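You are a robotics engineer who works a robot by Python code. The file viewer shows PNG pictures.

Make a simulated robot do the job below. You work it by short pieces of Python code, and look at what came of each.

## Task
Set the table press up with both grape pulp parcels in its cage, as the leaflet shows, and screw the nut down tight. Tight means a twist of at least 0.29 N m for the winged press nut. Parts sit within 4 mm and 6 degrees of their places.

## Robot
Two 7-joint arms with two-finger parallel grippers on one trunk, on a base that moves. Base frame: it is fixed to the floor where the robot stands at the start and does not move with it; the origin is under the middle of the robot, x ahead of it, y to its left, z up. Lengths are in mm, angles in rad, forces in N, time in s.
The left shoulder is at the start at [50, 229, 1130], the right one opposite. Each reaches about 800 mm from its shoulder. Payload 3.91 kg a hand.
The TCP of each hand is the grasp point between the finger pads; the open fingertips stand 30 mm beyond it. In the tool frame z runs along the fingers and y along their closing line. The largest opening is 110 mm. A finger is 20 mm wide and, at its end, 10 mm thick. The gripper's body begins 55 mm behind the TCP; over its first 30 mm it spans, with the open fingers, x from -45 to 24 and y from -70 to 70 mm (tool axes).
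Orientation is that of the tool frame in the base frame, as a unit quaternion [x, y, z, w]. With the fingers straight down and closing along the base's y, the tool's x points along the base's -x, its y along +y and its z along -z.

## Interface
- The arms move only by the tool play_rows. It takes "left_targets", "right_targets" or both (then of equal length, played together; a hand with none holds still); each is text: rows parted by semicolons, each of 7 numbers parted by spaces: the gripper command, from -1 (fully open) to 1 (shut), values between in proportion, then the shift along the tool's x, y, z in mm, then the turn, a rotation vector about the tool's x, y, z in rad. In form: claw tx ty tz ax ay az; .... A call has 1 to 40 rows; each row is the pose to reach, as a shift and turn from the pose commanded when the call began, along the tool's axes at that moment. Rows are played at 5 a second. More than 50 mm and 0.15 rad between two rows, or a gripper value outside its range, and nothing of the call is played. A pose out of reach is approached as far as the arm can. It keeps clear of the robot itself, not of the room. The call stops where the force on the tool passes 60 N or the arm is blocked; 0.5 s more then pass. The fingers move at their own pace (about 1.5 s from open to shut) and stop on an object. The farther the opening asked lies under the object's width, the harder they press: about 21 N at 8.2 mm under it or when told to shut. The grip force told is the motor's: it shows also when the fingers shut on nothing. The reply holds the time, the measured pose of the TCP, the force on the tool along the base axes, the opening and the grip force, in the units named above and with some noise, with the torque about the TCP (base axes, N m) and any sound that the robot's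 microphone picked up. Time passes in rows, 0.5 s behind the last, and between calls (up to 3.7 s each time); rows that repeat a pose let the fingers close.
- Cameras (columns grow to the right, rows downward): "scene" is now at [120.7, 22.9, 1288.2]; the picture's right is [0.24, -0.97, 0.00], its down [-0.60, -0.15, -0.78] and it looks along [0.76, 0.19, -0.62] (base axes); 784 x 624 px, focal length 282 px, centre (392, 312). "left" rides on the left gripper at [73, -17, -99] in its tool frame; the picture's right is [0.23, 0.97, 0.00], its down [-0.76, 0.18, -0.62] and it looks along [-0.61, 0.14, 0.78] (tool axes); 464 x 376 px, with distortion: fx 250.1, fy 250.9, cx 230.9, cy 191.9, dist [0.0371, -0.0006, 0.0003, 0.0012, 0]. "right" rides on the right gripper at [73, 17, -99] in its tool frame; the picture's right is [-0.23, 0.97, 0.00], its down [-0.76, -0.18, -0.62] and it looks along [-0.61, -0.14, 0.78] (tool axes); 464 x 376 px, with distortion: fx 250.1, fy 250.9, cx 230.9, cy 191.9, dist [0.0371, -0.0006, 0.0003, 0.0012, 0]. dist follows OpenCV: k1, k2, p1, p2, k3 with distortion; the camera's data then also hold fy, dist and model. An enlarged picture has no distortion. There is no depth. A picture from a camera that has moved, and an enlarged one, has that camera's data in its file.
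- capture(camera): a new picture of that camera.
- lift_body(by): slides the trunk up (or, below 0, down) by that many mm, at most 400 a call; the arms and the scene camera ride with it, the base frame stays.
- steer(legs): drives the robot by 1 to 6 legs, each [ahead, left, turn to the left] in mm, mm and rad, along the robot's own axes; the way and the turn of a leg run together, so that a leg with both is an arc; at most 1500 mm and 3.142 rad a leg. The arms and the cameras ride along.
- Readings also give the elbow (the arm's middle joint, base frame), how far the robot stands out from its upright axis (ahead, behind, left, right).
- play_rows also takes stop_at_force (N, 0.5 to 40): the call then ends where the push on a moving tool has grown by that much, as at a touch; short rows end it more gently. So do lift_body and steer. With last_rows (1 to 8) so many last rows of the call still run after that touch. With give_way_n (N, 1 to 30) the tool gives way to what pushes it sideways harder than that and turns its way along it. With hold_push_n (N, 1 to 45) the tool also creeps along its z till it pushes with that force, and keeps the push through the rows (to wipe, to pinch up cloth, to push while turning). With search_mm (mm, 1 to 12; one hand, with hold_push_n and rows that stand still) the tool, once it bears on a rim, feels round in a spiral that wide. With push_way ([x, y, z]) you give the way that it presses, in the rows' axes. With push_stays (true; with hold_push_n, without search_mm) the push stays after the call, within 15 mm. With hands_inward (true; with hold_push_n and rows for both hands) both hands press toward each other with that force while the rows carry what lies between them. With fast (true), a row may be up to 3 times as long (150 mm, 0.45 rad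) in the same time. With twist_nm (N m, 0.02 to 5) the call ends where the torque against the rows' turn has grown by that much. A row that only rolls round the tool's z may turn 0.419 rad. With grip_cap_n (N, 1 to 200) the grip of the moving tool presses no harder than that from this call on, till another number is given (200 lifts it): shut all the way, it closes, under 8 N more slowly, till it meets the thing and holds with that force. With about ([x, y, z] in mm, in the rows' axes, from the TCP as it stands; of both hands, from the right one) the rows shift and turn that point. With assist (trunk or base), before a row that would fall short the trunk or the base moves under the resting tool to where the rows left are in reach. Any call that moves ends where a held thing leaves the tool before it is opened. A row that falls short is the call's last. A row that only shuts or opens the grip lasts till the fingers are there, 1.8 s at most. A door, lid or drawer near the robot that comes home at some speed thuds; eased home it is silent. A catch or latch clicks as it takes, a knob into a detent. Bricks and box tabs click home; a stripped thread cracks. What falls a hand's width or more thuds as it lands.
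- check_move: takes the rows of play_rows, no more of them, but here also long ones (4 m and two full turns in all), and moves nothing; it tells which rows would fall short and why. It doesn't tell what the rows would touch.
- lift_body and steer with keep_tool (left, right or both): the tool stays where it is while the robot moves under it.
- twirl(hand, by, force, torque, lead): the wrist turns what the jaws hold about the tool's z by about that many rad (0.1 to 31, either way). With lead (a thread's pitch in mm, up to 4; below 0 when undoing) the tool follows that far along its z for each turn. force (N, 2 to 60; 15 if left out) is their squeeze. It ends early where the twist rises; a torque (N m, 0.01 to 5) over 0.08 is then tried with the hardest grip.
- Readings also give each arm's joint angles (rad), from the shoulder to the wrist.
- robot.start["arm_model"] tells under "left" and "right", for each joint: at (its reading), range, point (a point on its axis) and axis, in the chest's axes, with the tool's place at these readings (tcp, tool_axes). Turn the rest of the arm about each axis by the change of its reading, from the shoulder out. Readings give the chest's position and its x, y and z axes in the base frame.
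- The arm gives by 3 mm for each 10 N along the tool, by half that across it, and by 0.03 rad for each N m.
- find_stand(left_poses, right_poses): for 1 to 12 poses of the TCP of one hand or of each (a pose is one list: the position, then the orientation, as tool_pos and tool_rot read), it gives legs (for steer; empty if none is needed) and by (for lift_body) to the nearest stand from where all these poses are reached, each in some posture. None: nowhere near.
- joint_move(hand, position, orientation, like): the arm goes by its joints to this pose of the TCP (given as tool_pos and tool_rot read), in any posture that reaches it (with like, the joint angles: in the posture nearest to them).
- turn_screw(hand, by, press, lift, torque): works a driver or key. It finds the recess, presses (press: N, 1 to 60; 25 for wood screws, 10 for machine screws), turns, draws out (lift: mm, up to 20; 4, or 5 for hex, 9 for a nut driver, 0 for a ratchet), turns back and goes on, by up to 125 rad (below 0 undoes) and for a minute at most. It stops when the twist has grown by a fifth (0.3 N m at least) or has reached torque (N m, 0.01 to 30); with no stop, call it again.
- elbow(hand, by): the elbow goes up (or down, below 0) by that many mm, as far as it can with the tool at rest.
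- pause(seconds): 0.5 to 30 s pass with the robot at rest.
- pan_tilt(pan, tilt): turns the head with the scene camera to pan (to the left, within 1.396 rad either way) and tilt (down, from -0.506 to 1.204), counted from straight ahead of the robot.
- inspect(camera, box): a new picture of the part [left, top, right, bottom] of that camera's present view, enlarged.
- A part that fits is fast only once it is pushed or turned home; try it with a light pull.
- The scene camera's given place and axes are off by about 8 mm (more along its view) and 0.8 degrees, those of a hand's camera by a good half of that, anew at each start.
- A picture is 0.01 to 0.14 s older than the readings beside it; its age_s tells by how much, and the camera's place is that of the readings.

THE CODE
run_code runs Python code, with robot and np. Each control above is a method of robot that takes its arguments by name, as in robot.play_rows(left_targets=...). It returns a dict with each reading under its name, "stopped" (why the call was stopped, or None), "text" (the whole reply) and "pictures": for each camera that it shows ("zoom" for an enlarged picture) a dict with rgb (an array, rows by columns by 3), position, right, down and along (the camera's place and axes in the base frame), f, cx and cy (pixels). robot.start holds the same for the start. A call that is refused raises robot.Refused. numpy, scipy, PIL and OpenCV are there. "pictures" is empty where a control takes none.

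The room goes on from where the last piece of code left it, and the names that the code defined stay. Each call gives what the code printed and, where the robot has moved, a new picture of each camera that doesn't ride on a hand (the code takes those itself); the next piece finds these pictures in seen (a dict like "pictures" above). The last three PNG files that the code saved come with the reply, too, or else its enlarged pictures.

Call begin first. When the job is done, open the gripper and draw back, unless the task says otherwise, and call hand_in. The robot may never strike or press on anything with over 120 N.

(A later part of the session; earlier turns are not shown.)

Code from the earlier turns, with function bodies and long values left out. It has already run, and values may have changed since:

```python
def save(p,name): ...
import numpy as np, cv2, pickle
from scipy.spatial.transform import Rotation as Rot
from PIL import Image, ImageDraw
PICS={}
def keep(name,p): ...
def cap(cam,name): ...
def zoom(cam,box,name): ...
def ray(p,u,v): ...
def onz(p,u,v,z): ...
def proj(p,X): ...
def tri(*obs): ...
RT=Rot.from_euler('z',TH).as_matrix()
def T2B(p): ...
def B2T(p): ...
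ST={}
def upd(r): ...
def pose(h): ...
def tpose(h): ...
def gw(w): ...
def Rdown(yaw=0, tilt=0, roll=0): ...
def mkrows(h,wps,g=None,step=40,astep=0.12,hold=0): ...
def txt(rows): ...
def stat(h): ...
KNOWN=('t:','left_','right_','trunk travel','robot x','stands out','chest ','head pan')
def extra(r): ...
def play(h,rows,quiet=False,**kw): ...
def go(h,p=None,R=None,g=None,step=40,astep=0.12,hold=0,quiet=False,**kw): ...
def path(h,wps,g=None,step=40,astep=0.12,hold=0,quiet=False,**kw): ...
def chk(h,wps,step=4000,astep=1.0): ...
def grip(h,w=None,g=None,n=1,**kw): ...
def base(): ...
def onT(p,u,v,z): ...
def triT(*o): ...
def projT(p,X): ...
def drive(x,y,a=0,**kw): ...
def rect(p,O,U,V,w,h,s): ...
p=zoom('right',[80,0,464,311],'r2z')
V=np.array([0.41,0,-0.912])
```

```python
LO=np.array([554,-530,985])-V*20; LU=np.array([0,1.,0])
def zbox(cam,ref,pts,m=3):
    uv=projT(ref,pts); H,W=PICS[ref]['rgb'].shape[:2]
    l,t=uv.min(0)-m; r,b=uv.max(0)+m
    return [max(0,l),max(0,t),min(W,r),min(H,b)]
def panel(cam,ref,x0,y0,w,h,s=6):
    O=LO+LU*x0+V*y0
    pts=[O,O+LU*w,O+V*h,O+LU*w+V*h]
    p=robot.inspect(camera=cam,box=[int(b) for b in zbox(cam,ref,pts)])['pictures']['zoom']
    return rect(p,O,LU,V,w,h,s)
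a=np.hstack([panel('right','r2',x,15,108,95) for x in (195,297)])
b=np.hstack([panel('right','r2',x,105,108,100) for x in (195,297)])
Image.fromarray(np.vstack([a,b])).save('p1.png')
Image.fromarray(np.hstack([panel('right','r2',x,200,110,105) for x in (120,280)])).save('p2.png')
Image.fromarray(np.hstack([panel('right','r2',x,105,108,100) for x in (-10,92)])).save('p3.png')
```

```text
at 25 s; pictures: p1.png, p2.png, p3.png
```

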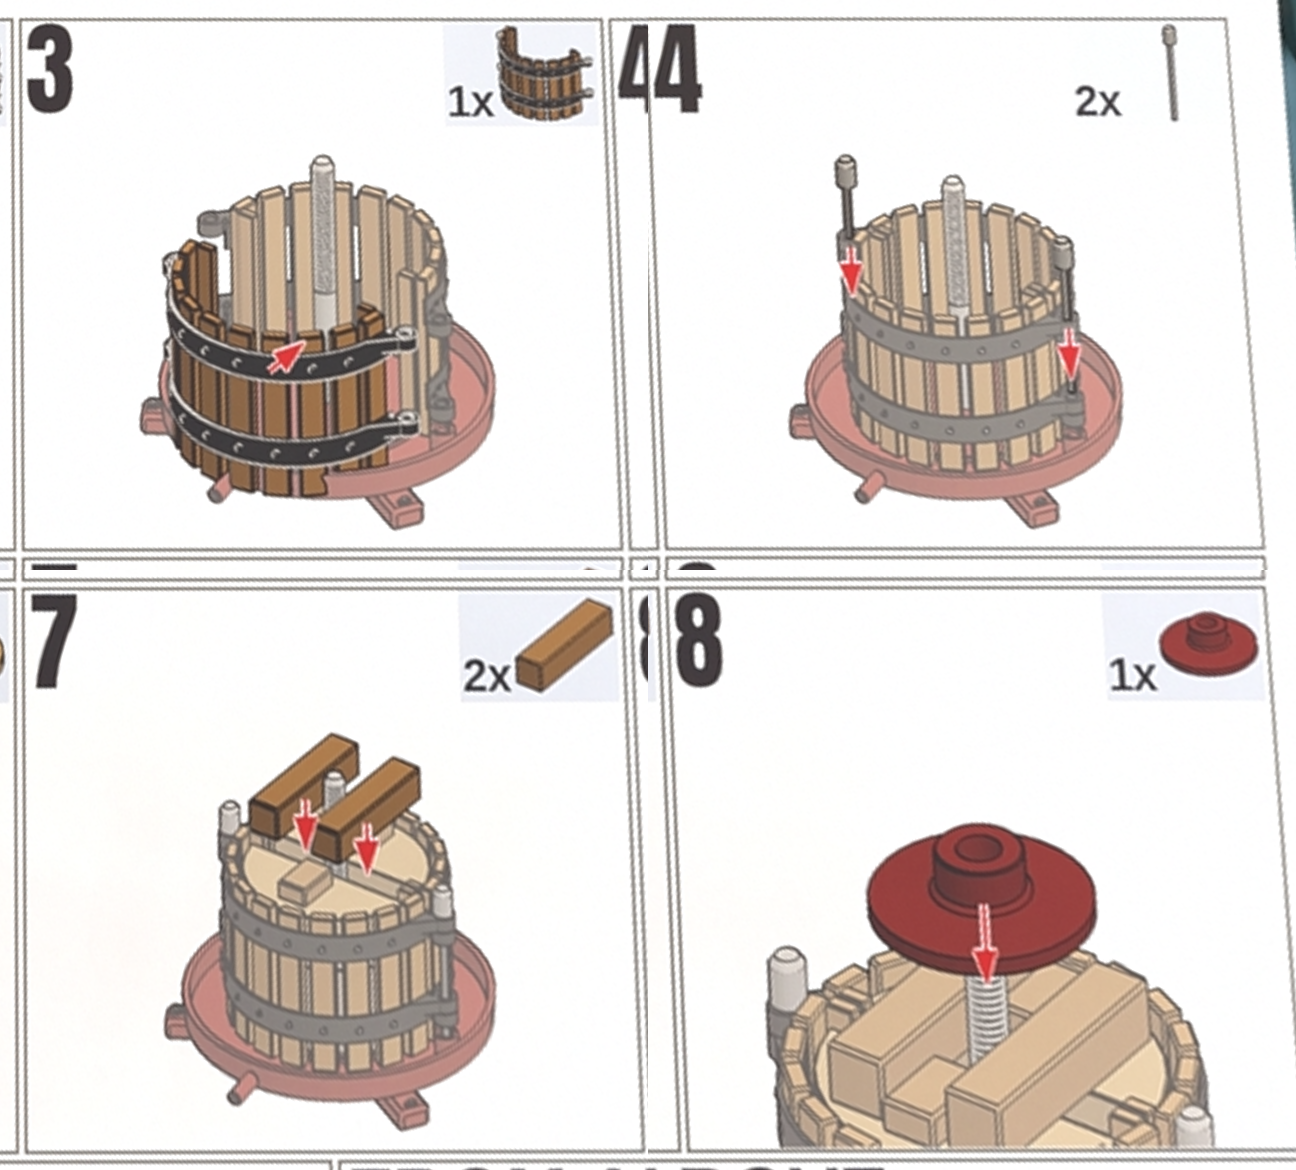

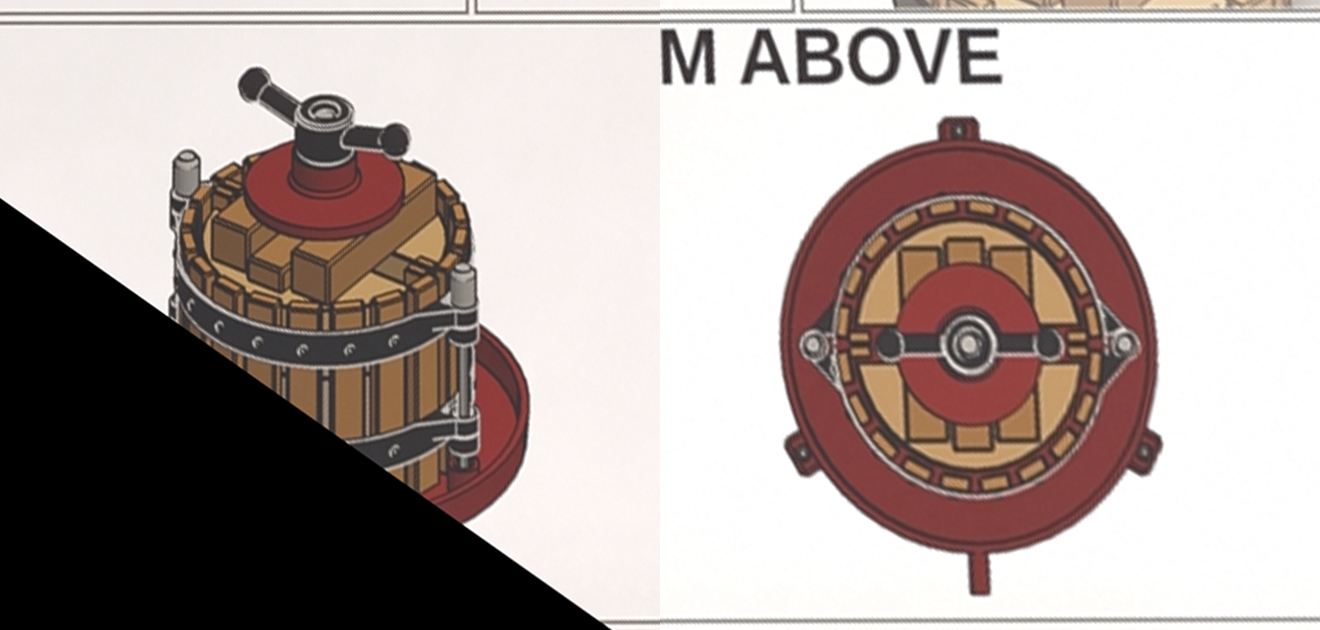

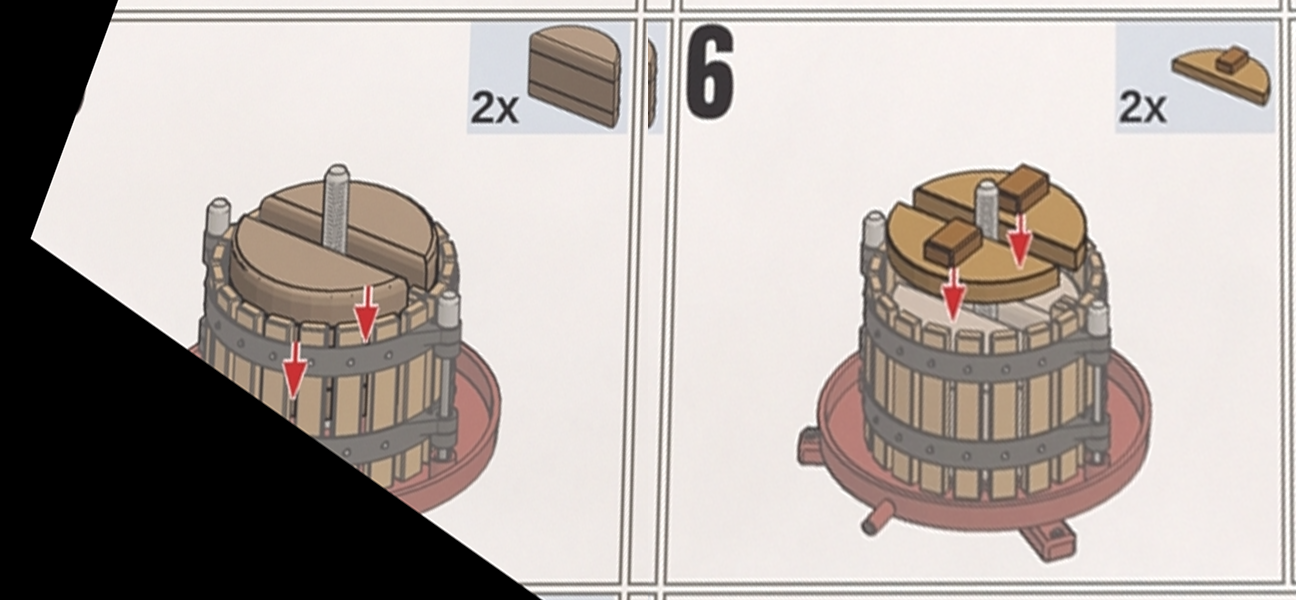

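```python
go('right',[705,-385,1100],Rdown(2.95,0.03)); base(); cap('right','r3')
Image.fromarray(np.hstack([panel('right','r3',x,15,108,95) for x in (-10,92)])).save('p1.png')
Image.fromarray(np.hstack([panel('right','r3',x,200,110,105) for x in (-10,120)])).save('p2.png')
```

```text
right t 25.8 p [ 704.7 -384.5 1099.7] z [-0.032  0.004 -0.999] yaw 2.953 w 110.2 gf 0.1 F [-0.1  0.  -0.2] M [ 0.03  0.   -0.01] stop: None
  >> right joints allow a turn about the tool's z of: [5.934, 0.0]
base T [149.1  51.7] hd -0.008 chest z 1129.8 out [656.0, 295.0, 540.0, 503.0] travel [-349.0, 154.0] elb [ 189.  515. 1328.] [ 411. -374. 1247.]
at 26 s; pictures: scene, r3.png, p1.png, p2.png
```

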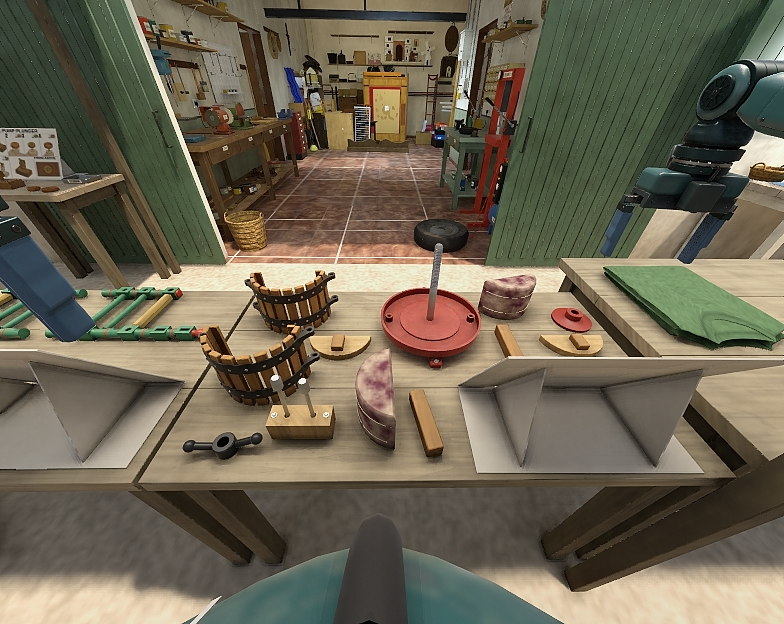

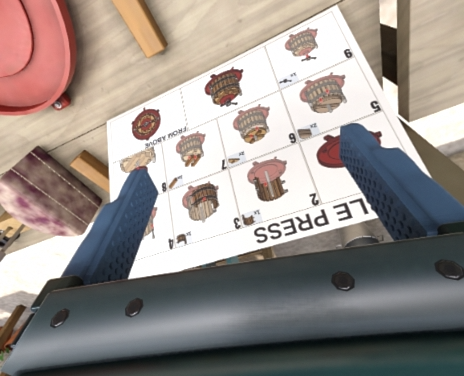

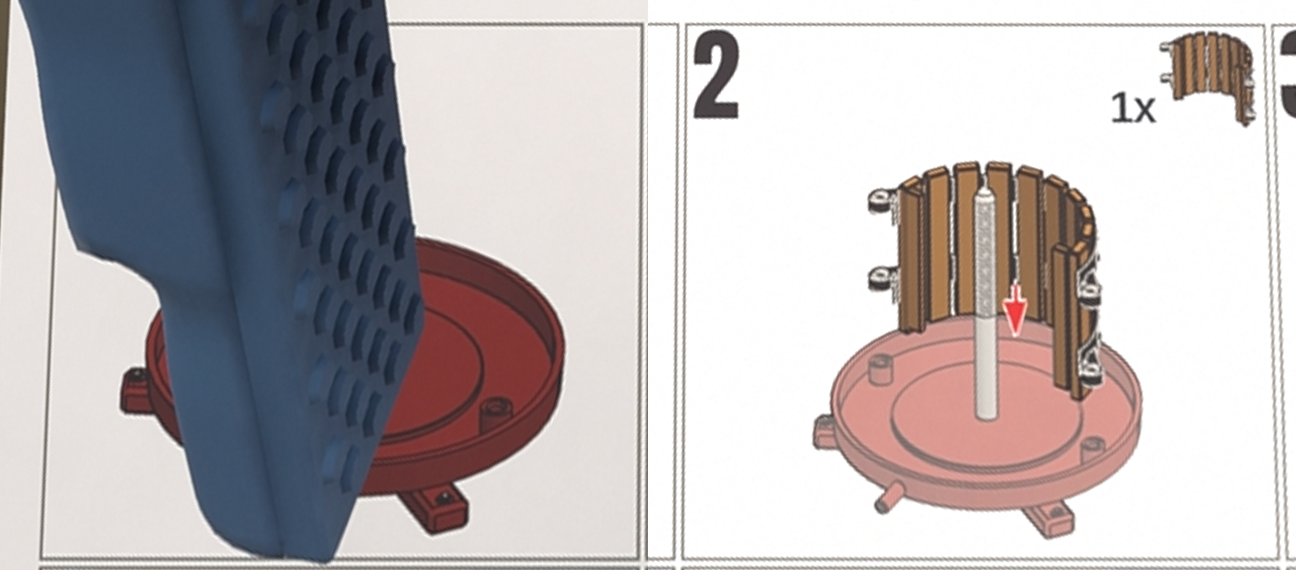

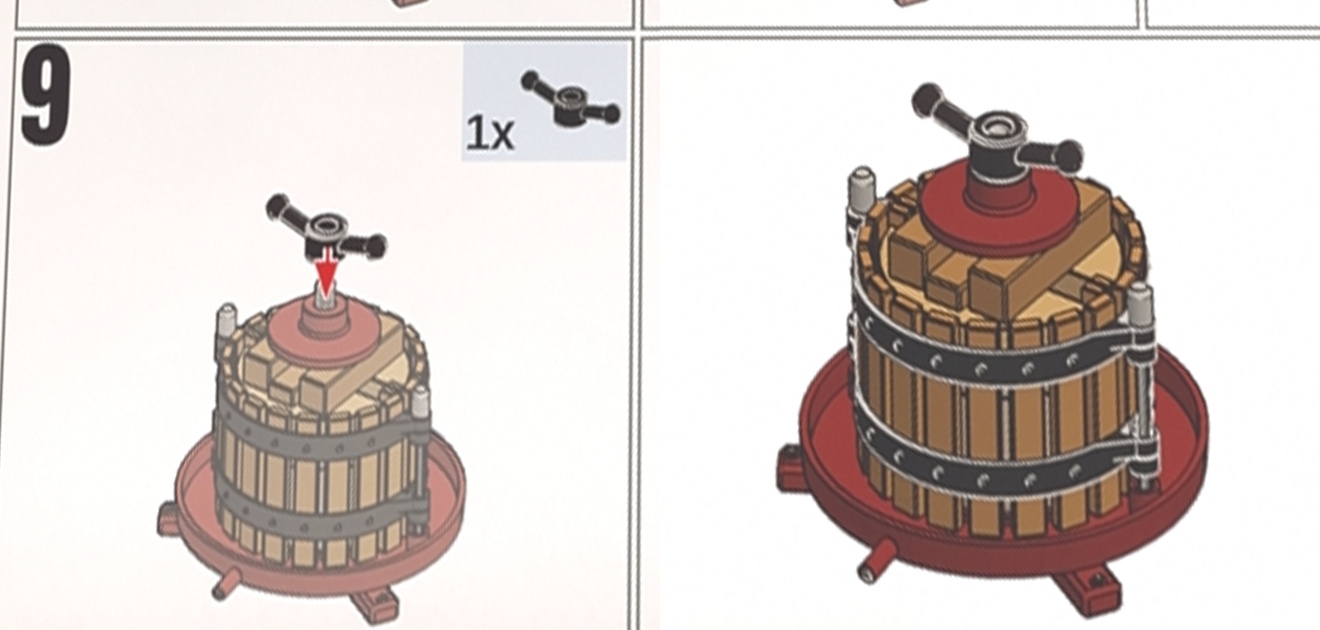

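```python
go('right',[640,-200,1130],Rdown(2.6,0.0))
drive(250,80,0)
CAL={'left':[],'right':[],'scene':[]}
def shot(h,name=None,sv=False):
    robot.pause(seconds=0.5)
    r=robot.capture(camera=h); p=r['pictures'][h]; name=name or '%s%d'%(h[0]+'c',len(CAL[h]))
    PICS[name]=p; CAL[h].append(name)
    if sv: Image.fromarray(p['rgb']).save(name+'.png')
    return p
def mont(names,fn,cols=3):
    ims=[PICS[n]['rgb'] if isinstance(n,str) else n for n in names]
    H=max(i.shape[0] for i in ims); W=max(i.shape[1] for i in ims)
    rows=-(-len(ims)//cols); M=np.zeros((rows*H,cols*W,3),np.uint8)
    for k,i in enumerate(ims): M[k//cols*H:k//cols*H+i.shape[0],k%cols*W:k%cols*W+i.shape[1]]=i
    Image.fromarray(M).save(fn)
for p,R in [([800,-120,1100],Rdown(2.7,0.0)),([800,-60,1100],Rdown(2.0,0.0)),([800,-100,1100],Rdown(1.4,0.0)),([790,-150,1090],Rdown(0.7,0.0)),([800,-150,1090],Rdown(0.0,0.0)),([780,-280,1100],Rdown(-0.5,0.1)),([790,-220,1100],Rdown(-1.2,0.0)),([760,-100,1100],Rdown(-0.6,0.3)),([740,-40,1090],Rdown(0.2,-0.2))]:
    go('right',p,R); shot('right')
base()
mont(CAL['right'],'m.png')
```

```text
right t 27.2 p [ 637.5 -200.1 1129.6] z [-0.002 -0.006 -1.   ] yaw 2.601 w 110.2 gf 0.0 F [ 0.8 -0.3  0.2] M [-0.01 -0.01 -0.05] stop: None
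  >> right joints allow a turn about the tool's z of: [5.061, -1.047]
base T [149.1  51.8] hd -0.008 chest z 1129.4 out [567.0, 295.0, 540.0, 488.0] travel [-349.0, 154.0] elb [ 192.  515. 1332.] [ 388. -367. 1295.]
stop: None
base T [251.9  78.7] hd 0.005 chest z 1129.3 out [568.0, 295.0, 540.0, 488.0] travel [-350.0, 153.0] elb [ 284.  547. 1331.] [ 489. -335. 1292.]
right t 29.8 p [ 799.8 -122.9 1100. ] z [-0.002 -0.006 -1.   ] yaw 2.698 w 110.2 gf 0.1 F [ 0.7 -0.2  0.4] M [ 0.05 -0.02  0.01] stop: None
  >> right joints allow a turn about the tool's z of: [5.236, -0.873]
right t 31.9 p [ 799.   -58.7 1099.5] z [ 0.    -0.003 -1.   ] yaw 1.999 w 110.2 gf 0.1 F [-0.7  0.7 -0.5] M [-0.02  0.01  0.02] stop: None
  >> right joints allow a turn about the tool's z of: [4.538, -1.745]
right t 33.7 p [ 799.9 -100.  1100. ] z [-0.004  0.009 -1.   ] yaw 1.400 w 110.2 gf 0.1 F [ 0.2 -0.2  0.5] M [-0.04 -0.01  0.02] stop: None
  >> right joints allow a turn about the tool's z of: [3.84, -2.269]
right t 35.9 p [ 791.  -147.3 1088.9] z [ 0.004 -0.001 -1.   ] yaw 0.703 w 110.2 gf 0.1 F [-0.   0.5  0. ] M [-0.02  0.01  0.03] stop: None
  >> right joints allow a turn about the tool's z of: [3.142, -2.967]
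right t 37.9 p [ 801.  -150.7 1090.9] z [-0.    -0.004 -1.   ] yaw -0.001 w 110.2 gf 0.2 F [-0.2  0.5 -0.2] M [-0.01  0.03  0.02] stop: None
  >> right joints allow a turn about the tool's z of: [2.618, -3.491]
right t 39.8 p [ 779.7 -280.  1098. ] z [ 0.092 -0.046 -0.995] yaw -0.502 w 110.2 gf 0.2 F [-0.7  0.2  0.7] M [-0.03  0.02  0.02] stop: None
  >> right joints allow a turn about the tool's z of: [2.094, -3.84]
right t 41.9 p [ 789.1 -221.  1101.8] z [-0.003 -0.    -1.   ] yaw -1.199 w 110.2 gf 0.0 F [1.2 0.1 0.1] M [0.03 0.01 0.  ] stop: None
  >> right joints allow a turn about the tool's z of: [1.396, -4.712]
right t 44.4 p [ 760.6  -98.6 1101.6] z [ 0.237 -0.166 -0.957] yaw -0.599 w 110.2 gf 0.0 F [0.1 0.7 0.2] M [-0.01  0.02 -0.04] stop: None
  >> right joints allow a turn about the tool's z of: [1.571, -4.538]
right t 46.9 p [ 739.5  -41.1 1089.3] z [-0.193 -0.034 -0.981] yaw 0.199 w 110.2 gf 0.0 F [ 0.2  0.2 -0.2] M [ 0.06  0.05 -0.05] stop: None
  >> right joints allow a turn about the tool's z of: [2.618, -3.665]
base T [252.3  78.8] hd 0.005 chest z 1131.0 out [579.0, 295.0, 541.0, 397.0] travel [-350.0, 153.0] elb [ 285.  546. 1330.] [ 561. -246. 1266.]
at 47 s; pictures: scene, m.png
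```

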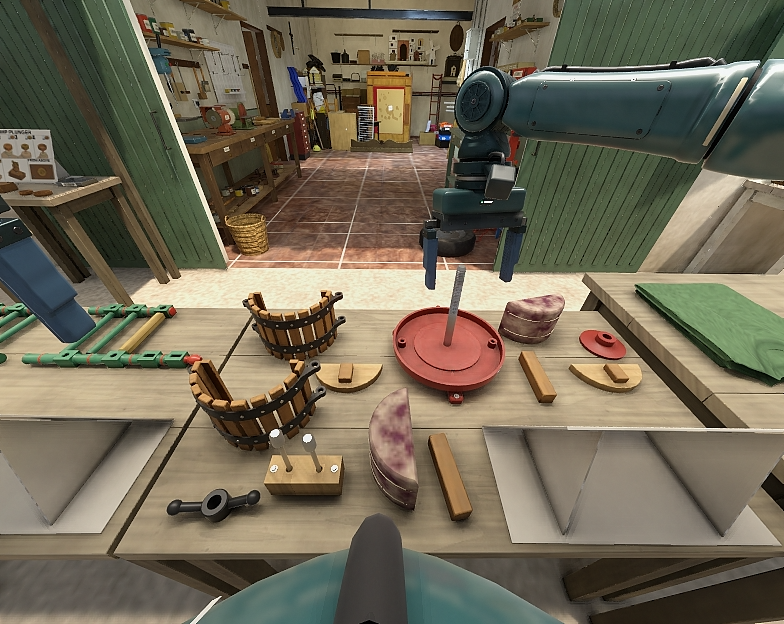

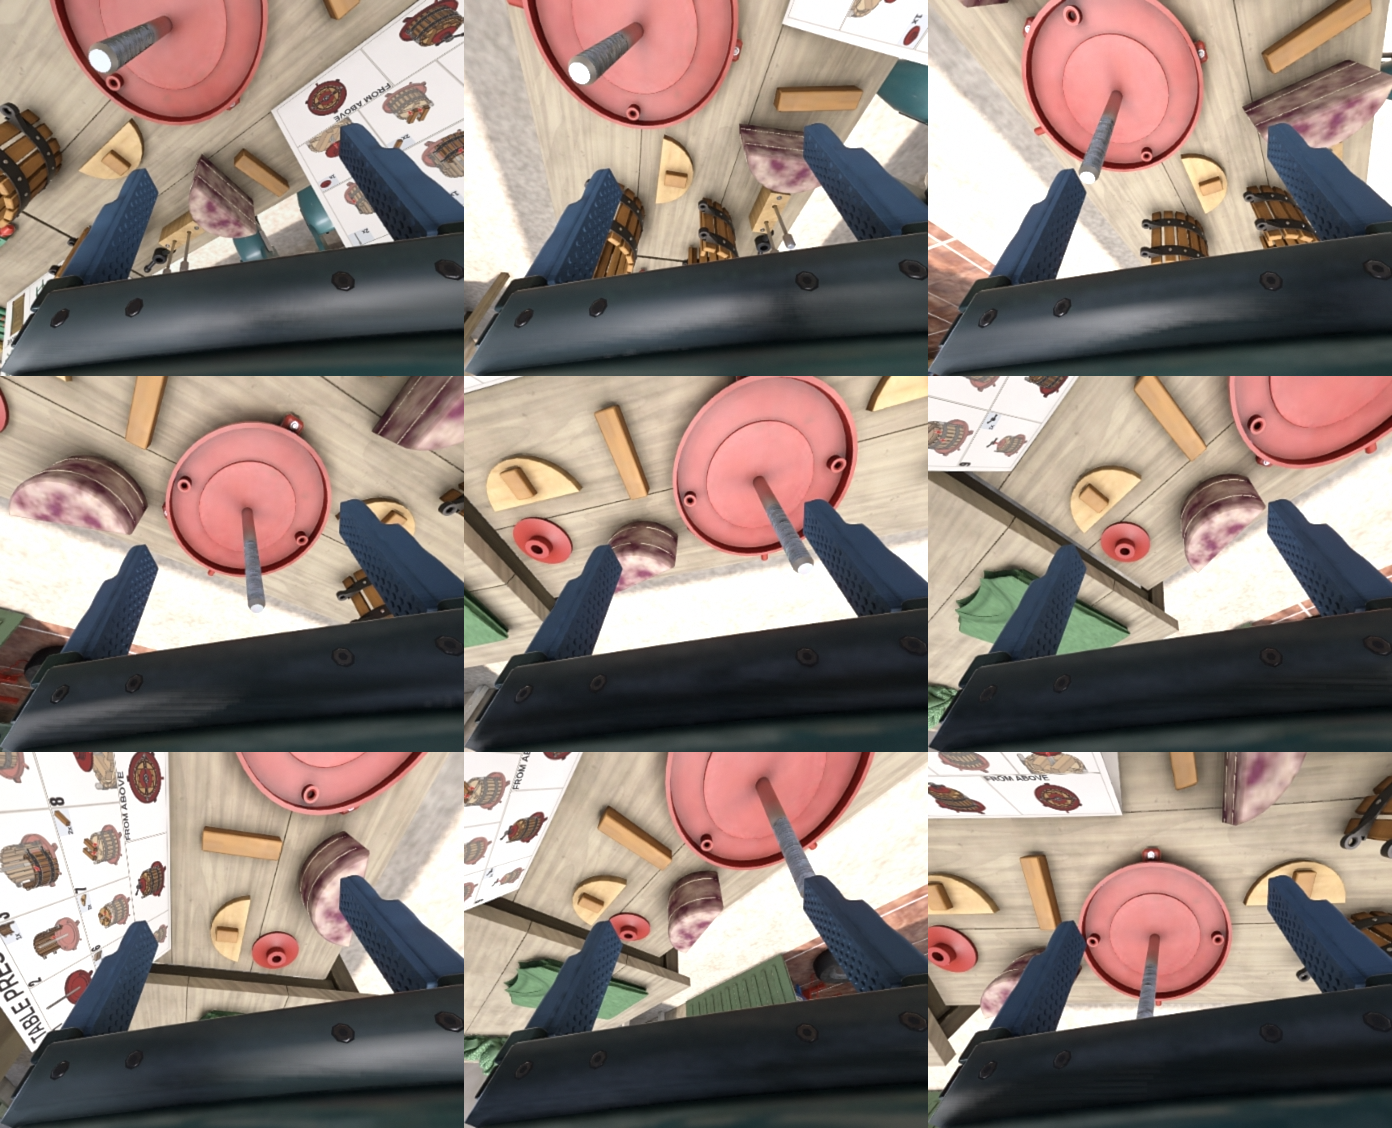

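```python
go('right',[600,-220,1160],Rdown(0.0))
print(ST['left_joint angles'])
for p,R in [([620,300,1070],Rdown(0.0,0.0)),([740,340,1060],Rdown(0.0,-0.1)),([800,330,1060],Rdown(0.7,0.0)),([780,200,1060],Rdown(1.4,0.0)),([720,230,1060],Rdown(2.1,0.0)),([700,280,1060],Rdown(2.8,0.0)),([700,150,1070],Rdown(1.7,0.25)),([780,100,1080],Rdown(0.5,0.0)),([780,80,1080],Rdown(-0.4,-0.1))]:
    go('left',p,R); shot('left')
base()
mont(CAL['left'],'m.png')
```

```text
right t 49.1 p [ 597.  -216.9 1161.4] z [ 0.006 -0.001 -1.   ] yaw -0.001 w 110.2 gf 0.0 F [ 0.5  1.  -0.2] M [-0.03 -0.    0.01] stop: None
  >> right joints allow a turn about the tool's z of: [2.269, -3.84]
[0.162, 2.246, 0.4, 2.136, -0.703, 1.614, -2.468]
left t 50.4 p [ 618.9  298.1 1070.7] z [-0.002  0.002 -1.   ] yaw 0.001 w 110.0 gf 0.0 F [0.3 0.5 0.6] M [-0.01  0.01  0.02] stop: None
  >> left joints allow a turn about the tool's z of: [0.873, -5.411]
left t 52.1 p [ 740.8  342.6 1060.3] z [-0.099 -0.006 -0.995] yaw -0.002 w 110.0 gf 0.0 F [-0.4  0.8 -0.3] M [ 0.03 -0.02 -0.03] stop: None
  >> left joints allow a turn about the tool's z of: [0.524, -5.585]
left t 54.2 p [ 800.4  329.4 1061.1] z [ 0.001  0.002 -1.   ] yaw 0.703 w 110.0 gf 0.1 F [ 0.5  0.  -0.9] M [ 0.02 -0.   -0.01] stop: None
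  >> left joints allow a turn about the tool's z of: [1.047, -4.887]
left t 55.8 p [ 792.8  285.1 1059.3] z [ 0.003  0.003 -1.   ] yaw 0.936 w 110.0 gf 0.2 F [-1.  -0.   0.6] M [-0.01  0.   -0.02] stop: None
  >> left hand out of reach, approached as far as the arm can: row 3 (row 3: joint 1, 2 at its end (1 is at the shoulder); short by 21.0 mm and 0.105 rad)
  >> left joints allow a turn about the tool's z of: [1.396, -4.363]
left t 58.8 p [ 719.   229.8 1060.1] z [ 0.002  0.003 -1.   ] yaw 2.105 w 110.0 gf 0.0 F [-0.4  0.1 -0.1] M [ 0.02  0.02 -0.01] stop: None
  >> left joints allow a turn about the tool's z of: [2.967, -2.967]
left t 60.8 p [ 701.   280.5 1058.5] z [ 0.002 -0.007 -1.   ] yaw 2.800 w 110.0 gf 0.1 F [-0.6  0.1  0.3] M [-0.01 -0.01  0.04] stop: None
  >> left joints allow a turn about the tool's z of: [3.491, -2.443]
left t 62.8 p [ 697.8  226.1 1064.9] z [-0.054  0.098 -0.994] yaw 2.330 w 110.0 gf 0.0 F [ 0.1 -0.5  0.6] M [-0.01  0.01 -0.02] stop: None
  >> left hand out of reach, approached as far as the arm can: row 5 (row 5: joint 1, 2 at its end (1 is at the shoulder); short by 11.0 mm and 0.087 rad)
  >> left joints allow a turn about the tool's z of: [3.142, -2.618]
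left t 63.7 p [ 699.8  227.7 1064.4] z [-0.048  0.089 -0.995] yaw 2.306 w 110.0 gf 0.1 F [-0.2  0.4 -0.6] M [ 0.    0.02 -0.01] stop: None
  >> left hand out of reach, approached as far as the arm can: row 1 (row 1: joint 1, 2 at its end (1 is at the shoulder); short by 10.0 mm and 0.087 rad)
  >> left joints allow a turn about the tool's z of: [3.142, -2.618]
left t 64.8 p [ 699.3  223.9 1065. ] z [-0.044  0.085 -0.995] yaw 2.251 w 110.0 gf 0.0 F [ 0.2  0.3 -1.2] M [ 0.02  0.02 -0.04] stop: None
  >> left hand out of reach, approached as far as the arm can: row 1 (row 1: joint 1, 2 at its end (1 is at the shoulder); short by 6.0 mm and 0.052 rad)
  >> left joints allow a turn about the tool's z of: [3.142, -2.793]
base T [252.3  78.8] hd 0.005 chest z 1128.7 out [540.0, 295.0, 447.0, 566.0] travel [-350.0, 153.0] elb [ 548.  462. 1239.] [ 399. -420. 1252.]
at 65 s; pictures: scene, m.png
```

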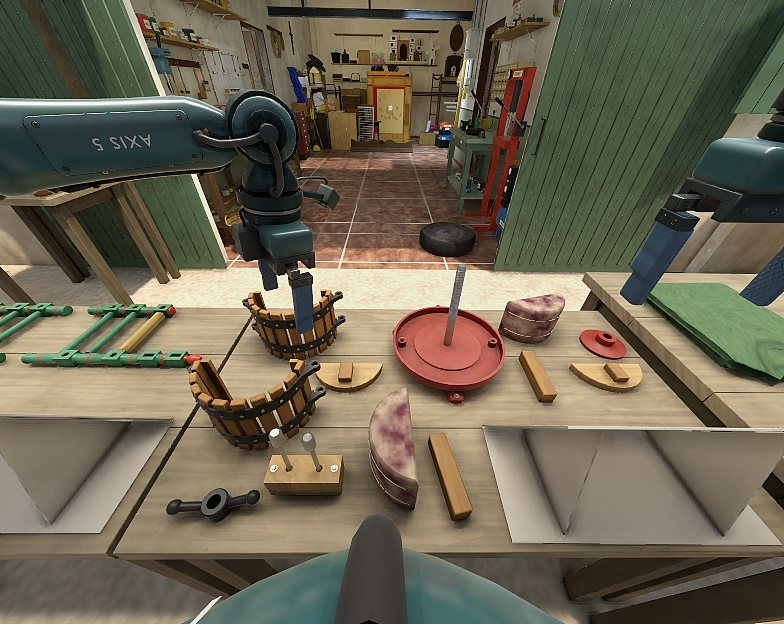

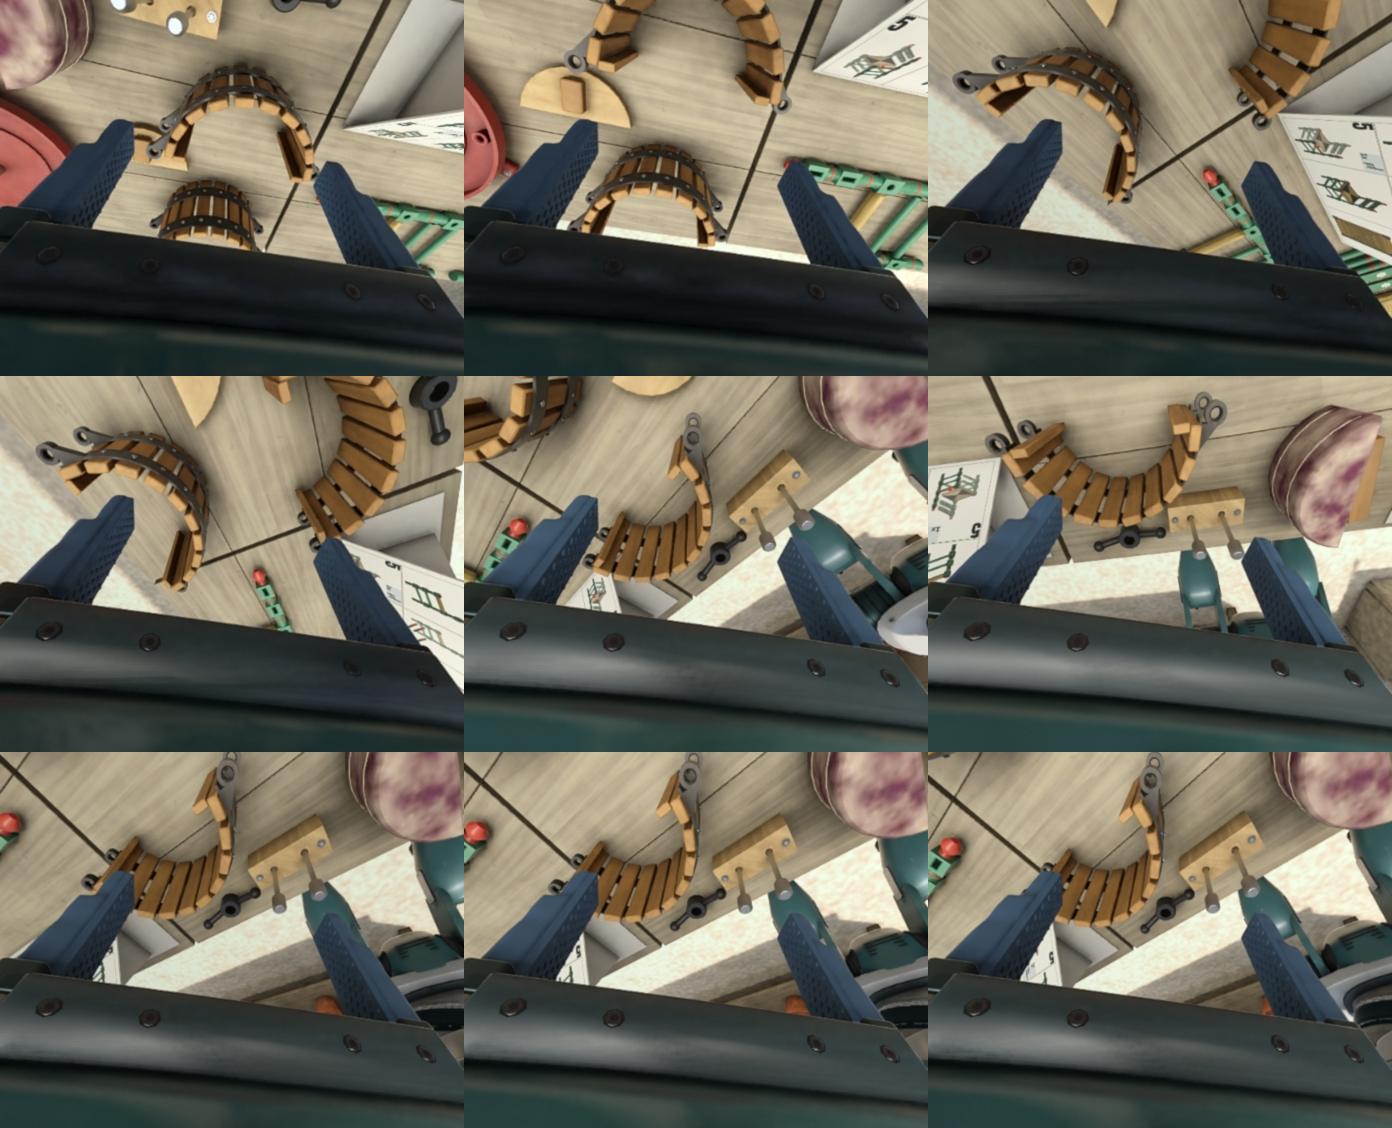

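```python
AM=robot.start['arm_model']
def fk(h,q,full=False):
    m=AM[h]; R=np.eye(3); t=np.zeros(3); pts=[]
    for i in range(7):
        a=np.array(m['axis'][i],float); a/=np.linalg.norm(a); p=np.array(m['point'][i],float)
        pts.append(R@p+t)
        Ri=Rot.from_rotvec(a*(q[i]-m['at'][i])).as_matrix()
        t=R@(p-Ri@p)+t; R=R@Ri
    P=R@np.array(m['tcp'])+t; Rt=R@np.array(m['tool_axes']).T
    return (P,Rt,np.array(pts)) if full else (P,Rt)
def chest():
    return B2T(ST['chest position']),RT.T@np.array(ST['chest axes']).T
def fkT(h,q,ch=None):
    c,C=ch or chest(); P,R,pts=fk(h,q,True); return c+C@P,C@R,(C@pts.T).T+c
from scipy.optimize import least_squares
def ik(h,p,R,q0,ch=None,w=1.0,mar=0.05):
    lo,hi=np.array(AM[h]['range']).T; q0=np.clip(q0,lo+mar+1e-3,hi-mar-1e-3)
    def f(q):
        P,Rq,_=fkT(h,q,ch)
        return np.r_[P-p,300*Rot.from_matrix(R.T@Rq).as_rotvec(),w*(q-q0)]
    s=least_squares(f,q0,bounds=(lo+mar,hi-mar)); e=f(s.x)
    return s.x,np.linalg.norm(e[:3]),np.linalg.norm(e[3:6])/300
for h in('left','right'):
    q=np.array(ST[h+'_joint angles']); print(q); P,R,pts=fkT(h,q); print(P,tpose(h)[0]); print(pts)
print(fk('left',np.zeros(7),True)); print(fk('right',np.zeros(7),True))
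print('post',[onT('s0',u,v,0) for u,v in [(541,540),(551,545),(558,538)]], [onT('s2',u,v,0) for u,v in [(566,572),(570,590),(590,590)]])
```

```text
[-1.147  2.564  1.401  1.672 -1.215  1.7    0.18 ]
[ 699.764  223.389 1064.297] [ 699.334  223.922 1065.   ]
[[ 300.117  243.796 1128.667]
 [ 300.11   308.195 1128.654]
 [ 371.1    358.97  1160.627]
 [ 547.971  461.01  1236.722]
 [ 610.472  386.028 1246.85 ]
 [ 708.395  207.172 1253.406]
 [ 705.89   211.897 1198.667]]
[ 2.517  1.107 -1.939  1.95   2.128 -1.876  0.85 ]
[ 596.435 -217.479 1160.486] [ 596.878 -216.911 1161.1  ]
[[ 300.15   -85.399 1128.733]
 [ 300.156 -149.798 1128.746]
 [ 324.487 -232.994 1162.496]
 [ 396.917 -418.648 1250.605]
 [ 467.756 -363.217 1289.53 ]
 [ 595.744 -216.446 1350.482]
 [ 595.944 -216.745 1295.483]]
(array([  49.835,  229.101, -800.039]), array([[-1.,  0., -0.],
       [ 0.,  1., -0.],
       [ 0., -0., -1.]]), array([[  50.   ,  164.6  ,    0.   ],
       [  50.   ,  229.   ,    0.   ],
       [  50.03 ,  228.99 ,  -92.954],
       [  69.941,  229.03 , -309.96 ],
       [  49.851,  229.045, -406.023],
       [  49.858,  229.064, -610.039],
       [  49.88 ,  229.063, -665.039]]))
(array([  50.053, -228.94 , -799.994]), array([[-1., -0.,  0.],
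       [-0.,  1., -0.],
       [-0., -0., -1.]]), array([[  50.   , -164.6  ,    0.   ],
       [  50.   , -229.   ,    0.   ],
       [  49.998, -229.027,  -93.021],
       [  70.059, -228.96 , -309.994],
       [  50.019, -228.995, -405.935],
       [  50.023, -228.926, -609.994],
       [  50.032, -228.93 , -664.994]]))
post [array([ 436.151, -527.362,    0.   ]), array([ 423.408, -558.145,    0.   ]), array([ 445.336, -591.533,    0.   ])] [array([ 471.915, -542.158,    0.   ]), array([ 428.099, -533.681,    0.   ]), array([ 427.568, -599.217,    0.   ])]
at 65 s; pictures: none, as the robot has not moved
```

```python
def jm(h,p,R,like=None):
    kw={} if like is None else {'like':[float(x) for x in like]}
    r=upd(robot.joint_move(hand=h,position=[float(x) for x in T2B(p)],orientation=[float(x) for x in Rot.from_matrix(RT@R).as_quat()],**kw)); stat(h); extra(r); print(ST[h+'_joint angles']); return r
go('left',[640,400,1220],Rdown(1.0)); print(ST['left_joint angles'])
q,e,ea=ik('left',[640,400,1220],Rdown(0.5),np.array([2.2,0.5,-1.4,1.8,-0.9,1.8,-1.5])); print(q,e,ea)
try:
    jm('left',[640,400,1220],Rdown(0.5),q)
except robot.Refused as ex: print('refused',ex)
base()
```

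```text
left t 68.0 p [ 641.3  399.9 1219.9] z [ 0.006  0.002 -1.   ] yaw 1.001 w 110.0 gf 0.0 F [ 0.2  0.2 -0.5] M [ 0.02 -0.01  0.03] stop: None
  >> left joints allow a turn about the tool's z of: [1.396, -4.712]
[-0.475, 2.213, 0.998, 1.625, -0.956, 1.897, -1.531]
[ 2.558  0.964 -1.989  1.625 -1.004  1.957 -1.986] 0.007270850375022428 1.643190739151431e-05
refused it found no way there; nothing moved
base T [252.3  78.8] hd 0.005 chest z 1131.3 out [455.0, 295.0, 539.0, 567.0] travel [-350.0, 153.0] elb [ 401.  545. 1301.] [ 398. -418. 1253.]
at 68 s; pictures: scene
```

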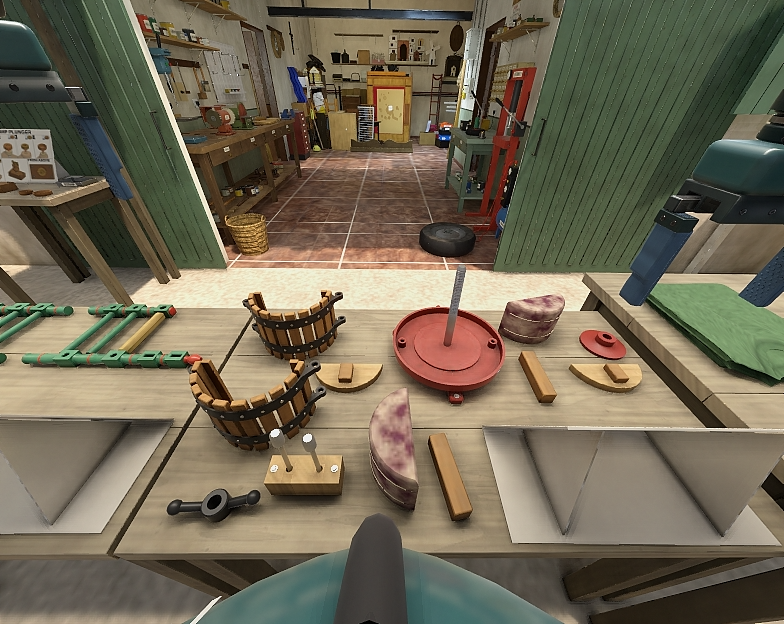

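```python
c,C=chest(); print(c)
tp=np.array([520,600,1130.])
for R_ in [Rdown(0.5)]:
    qa,e,ea=ik('left',tp,R_,np.array(ST['left_joint angles'])); print(qa,e,ea)
    qb,e,ea=ik('left',tp,R_,np.array([2.0,1.5,-1.4,1.8,-0.9,1.8,-1.5])); print(qb,e,ea)
    for s in np.linspace(0,1,7):
        P,R,pts=fkT('left',qa+(qb-qa)*s); print(P,pts[3])
```

```text
[ 250.462   80.352 1131.3  ]
[ 0.61   2.135 -0.428  1.802 -1.065  1.699 -2.665] 0.015165650128989565 3.233026008464451e-05
[ 0.883  1.886 -0.45   1.802 -1.251  1.957 -2.548] 0.02104690550970422 5.496199865971885e-05
[ 520.013  599.996 1130.007] [ 224.214  575.588 1271.977]
[ 518.543  600.603 1129.178] [ 224.746  581.995 1259.431]
[ 517.705  600.967 1128.595] [ 226.412  587.926 1247.045]
[ 517.469  601.089 1128.322] [ 229.194  593.371 1234.919]
[ 517.8    600.969 1128.423] [ 233.062  598.32  1223.149]
[ 518.656  600.605 1128.958] [ 237.981  602.766 1211.83 ]
[ 519.988  599.996 1129.983] [ 243.905  606.699 1201.054]
at 68 s; pictures: none, as the robot has not moved
```

```python
upd(robot.lift_body(by=120)); base()
c,C=chest()
# configs with forearm forward and a bit up
def cfg(q1,q2):
    best=None
    for q3 in np.linspace(-2.5,2.5,201):
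        P,R,pts=fkT('left',[q1,q2,q3,1.8,0,0,0]); d=pts[5]-pts[3]
        sc=abs(d[2]-110)+(1e3 if d[0]<0 else 0)
        if best is None or sc<best[0]: best=(sc,q3,pts[5])
    return best
Rw=Rdown(0,0.5)
qs=[]
for q1,q2 in [(0.3,1.7),(2.2,1.45)]:
    sc,q3,w=cfg(q1,q2); p=w+Rw[:,2]*190
    q,e,ea=ik('left',p,Rw,np.array([q1,q2,q3,1.8,-1.3,1.5,-2.5])); print(q,e,ea,p); qs.append((q,p))
for s in np.linspace(0,1,7):
    P,R,pts=fkT('left',qs[0][0]+(qs[1][0]-qs[0][0])*s); print(P,pts[3])
```

```text
base T [252.3  78.8] hd 0.005 chest z 1250.8 out [455.0, 295.0, 539.0, 567.0] travel [-470.0, 33.0] elb [ 402.  547. 1421.] [ 399. -419. 1370.]
[ 0.303  1.707  0.091  1.8   -1.464  1.436 -2.9  ] 0.0013832531291384396 5.001074763364422e-06 [ 673.574  563.781 1239.292]
[ 2.211  1.449 -1.812  1.8   -1.578  1.467 -2.793] 0.0009704638157853426 3.5397937261870764e-06 [ 707.034  530.999 1224.586]
[ 673.575  563.779 1239.292] [ 306.467  615.545 1298.604]
[ 670.007  571.503 1226.214] [ 302.205  617.73  1281.979]
[ 673.474  568.711 1214.509] [ 306.4    618.788 1267.734]
[ 681.966  558.651 1207.536] [ 316.789  618.768 1259.244]
[ 692.373  545.798 1207.004] [ 329.946  617.818 1258.591]
[ 701.574  535.076 1213.002] [ 341.916  616.158 1266.218]
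[ 707.034  530.998 1224.586] [ 348.909  614.046 1280.873]
at 70 s; pictures: scene
```

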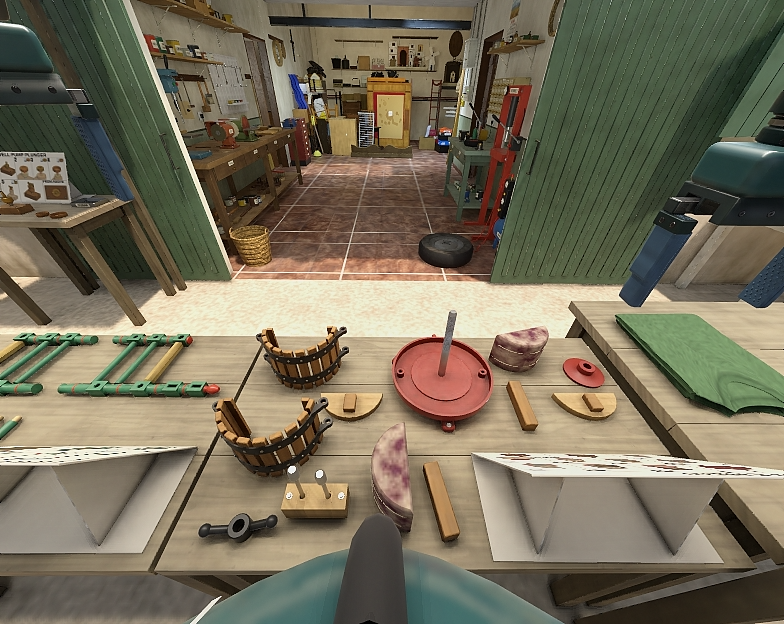

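```python
keep('s3',seen['scene']); CAL['scene']+=['s0','s2','s3']
try:
    jm('left',qs[0][1],Rw,qs[0][0])
    jm('left',qs[1][1],Rw,qs[1][0])
except robot.Refused as ex: print('refused',ex)
base()
```

```text
left t 72.2 p [ 674.3  564.  1239. ] z [ 0.479  0.001 -0.878] yaw 0.001 w 110.0 gf 0.0 F [ 0.3  0.  -0.2] M [ 0.01 -0.   -0.01] stop: None
[0.281, 1.714, 0.112, 1.796, -1.457, 1.435, -2.901]
left t 76.5 p [ 708.   532.1 1224.7] z [ 0.484 -0.005 -0.875] yaw -0.004 w 110.0 gf 0.1 F [-0.7 -0.1  1.5] M [-0.    0.04  0.  ] stop: None
[1.923, 1.456, -1.506, 1.801, -1.604, 1.491, -2.796]
base T [252.3  78.8] hd 0.005 chest z 1252.5 out [481.0, 295.0, 591.0, 567.0] travel [-469.0, 34.0] elb [ 352.  615. 1277.] [ 400. -417. 1374.]
at 77 s; pictures: scene, s3.png
```

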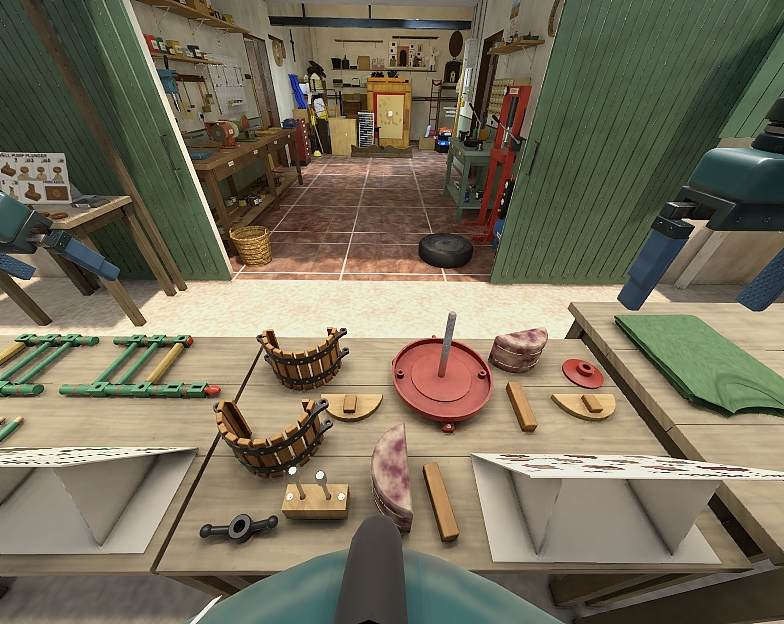

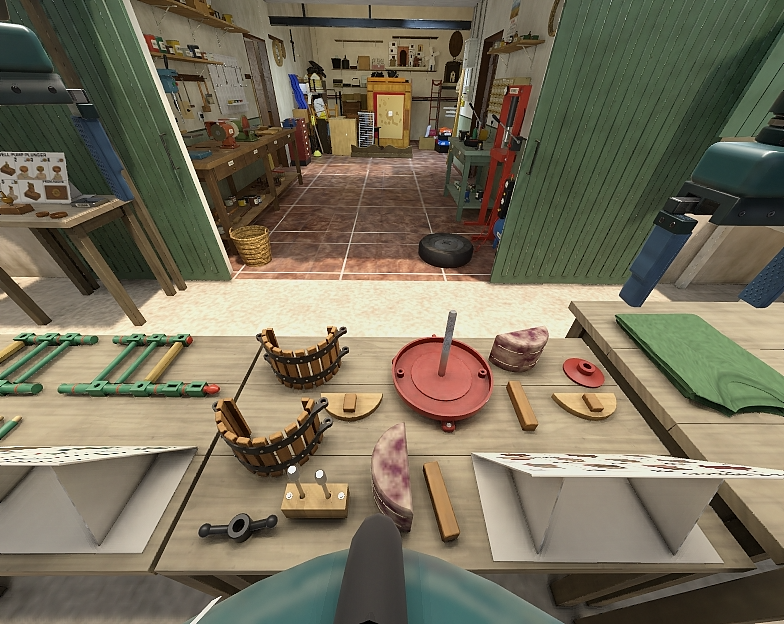

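```python
def extra(r):
    for l in r['text'].split('\n'):
        if l.strip() and not l.startswith(KNOWN) and 'joints allow' not in l: print('  >>',l)
go('left',[720,280,1230],Rdown(0.5)); print(ST['left_joint angles'])
upd(robot.lift_body(by=-120)); base()
for p,R in [([780,120,1080],Rdown(0.4,0.0)),([780,60,1090],Rdown(1.2,-0.1)),([760,80,1090],Rdown(2.0,0.1)),([720,130,1070],Rdown(2.9,0.1)),([600,150,1060],Rdown(2.0,0.0)),([580,230,1040],Rdown(1.0,0.0)),([560,280,1040],Rdown(0.1,-0.1)),([640,120,1060],Rdown(0.0,-0.25)),([790,200,1060],Rdown(0.1,0.1))]:
    go('left',p,R); shot('left')
base(); print(ST['left_joint angles'])
mont(CAL['left'][9:],'m.png')
```

```text
left t 78.4 p [ 722.8  276.7 1230.4] z [-0.01   0.002 -1.   ] yaw 0.505 w 110.0 gf 0.1 F [0.1 0.1 0. ] M [-0.01 -0.01  0.  ] stop: None
[1.929, 0.703, -1.532, 1.58, -1.283, 1.841, -1.716]
base T [252.2  78.8] hd 0.005 chest z 1129.0 out [521.0, 295.0, 478.0, 566.0] travel [-349.0, 154.0] elb [ 529.  496. 1219.] [ 399. -420. 1254.]
left t 81.8 p [ 780.5  118.8 1078.5] z [-0.003  0.01  -1.   ] yaw 0.404 w 110.0 gf 0.0 F [ 0.6 -0.1  0.3] M [ 0.02 -0.01  0.02] stop: None
left t 84.1 p [ 780.1   63.9 1090.2] z [-0.032 -0.1   -0.995] yaw 1.201 w 110.0 gf 0.0 F [ 0.  -0.3 -0.7] M [0.   0.01 0.01] stop: None
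left t 86.5 p [ 758.5   77.7 1090.2] z [-0.041  0.093 -0.995] yaw 2.002 w 110.0 gf 0.0 F [0.3 0.1 0.4] M [ 0.01 -0.03 -0.01] stop: None
left t 88.9 p [ 722.2  130.7 1069.5] z [-0.095  0.023 -0.995] yaw 2.903 w 110.0 gf 0.0 F [0.2 0.2 0.6] M [0.05 0.03 0.02] stop: None
left t 91.5 p [ 599.2  149.9 1062.8] z [ 0.005 -0.004 -1.   ] yaw 1.990 w 110.0 gf 0.1 F [0.2 0.3 0.5] M [-0.03 -0.04  0.02] stop: None
left t 94.2 p [ 579.2  231.1 1038.9] z [-0.005  0.007 -1.   ] yaw 0.998 w 110.0 gf 0.1 F [-0.4 -0.   0.5] M [0.05 0.02 0.02] stop: None
left t 96.6 p [ 561.   280.7 1040.4] z [-0.105 -0.015 -0.994] yaw 0.107 w 110.0 gf 0.0 F [-0.4  0.6  0.1] M [0.02 0.03 0.02] stop: None
left t 98.6 p [ 639.2  118.6 1059.3] z [-0.249  0.006 -0.969] yaw 0.000 w 110.0 gf 0.0 F [-0.2 -0.3  0.6] M [ 0.02  0.02 -0.01] stop: None
left t 100.6 p [ 791.6  198.5 1059.3] z [ 0.1    0.011 -0.995] yaw 0.102 w 110.0 gf 0.1 F [-0.5 -0.4 -0.1] M [ 0.   -0.04 -0.02] stop: None
base T [252.2  78.8] hd 0.005 chest z 1128.3 out [582.0, 295.0, 406.0, 566.0] travel [-349.0, 154.0] elb [ 583.  421. 1197.] [ 397. -416. 1249.]
[1.812, 0.44, -1.553, 1.354, -1.47, 1.681, -2.121]
at 101 s; pictures: scene, m.png
```

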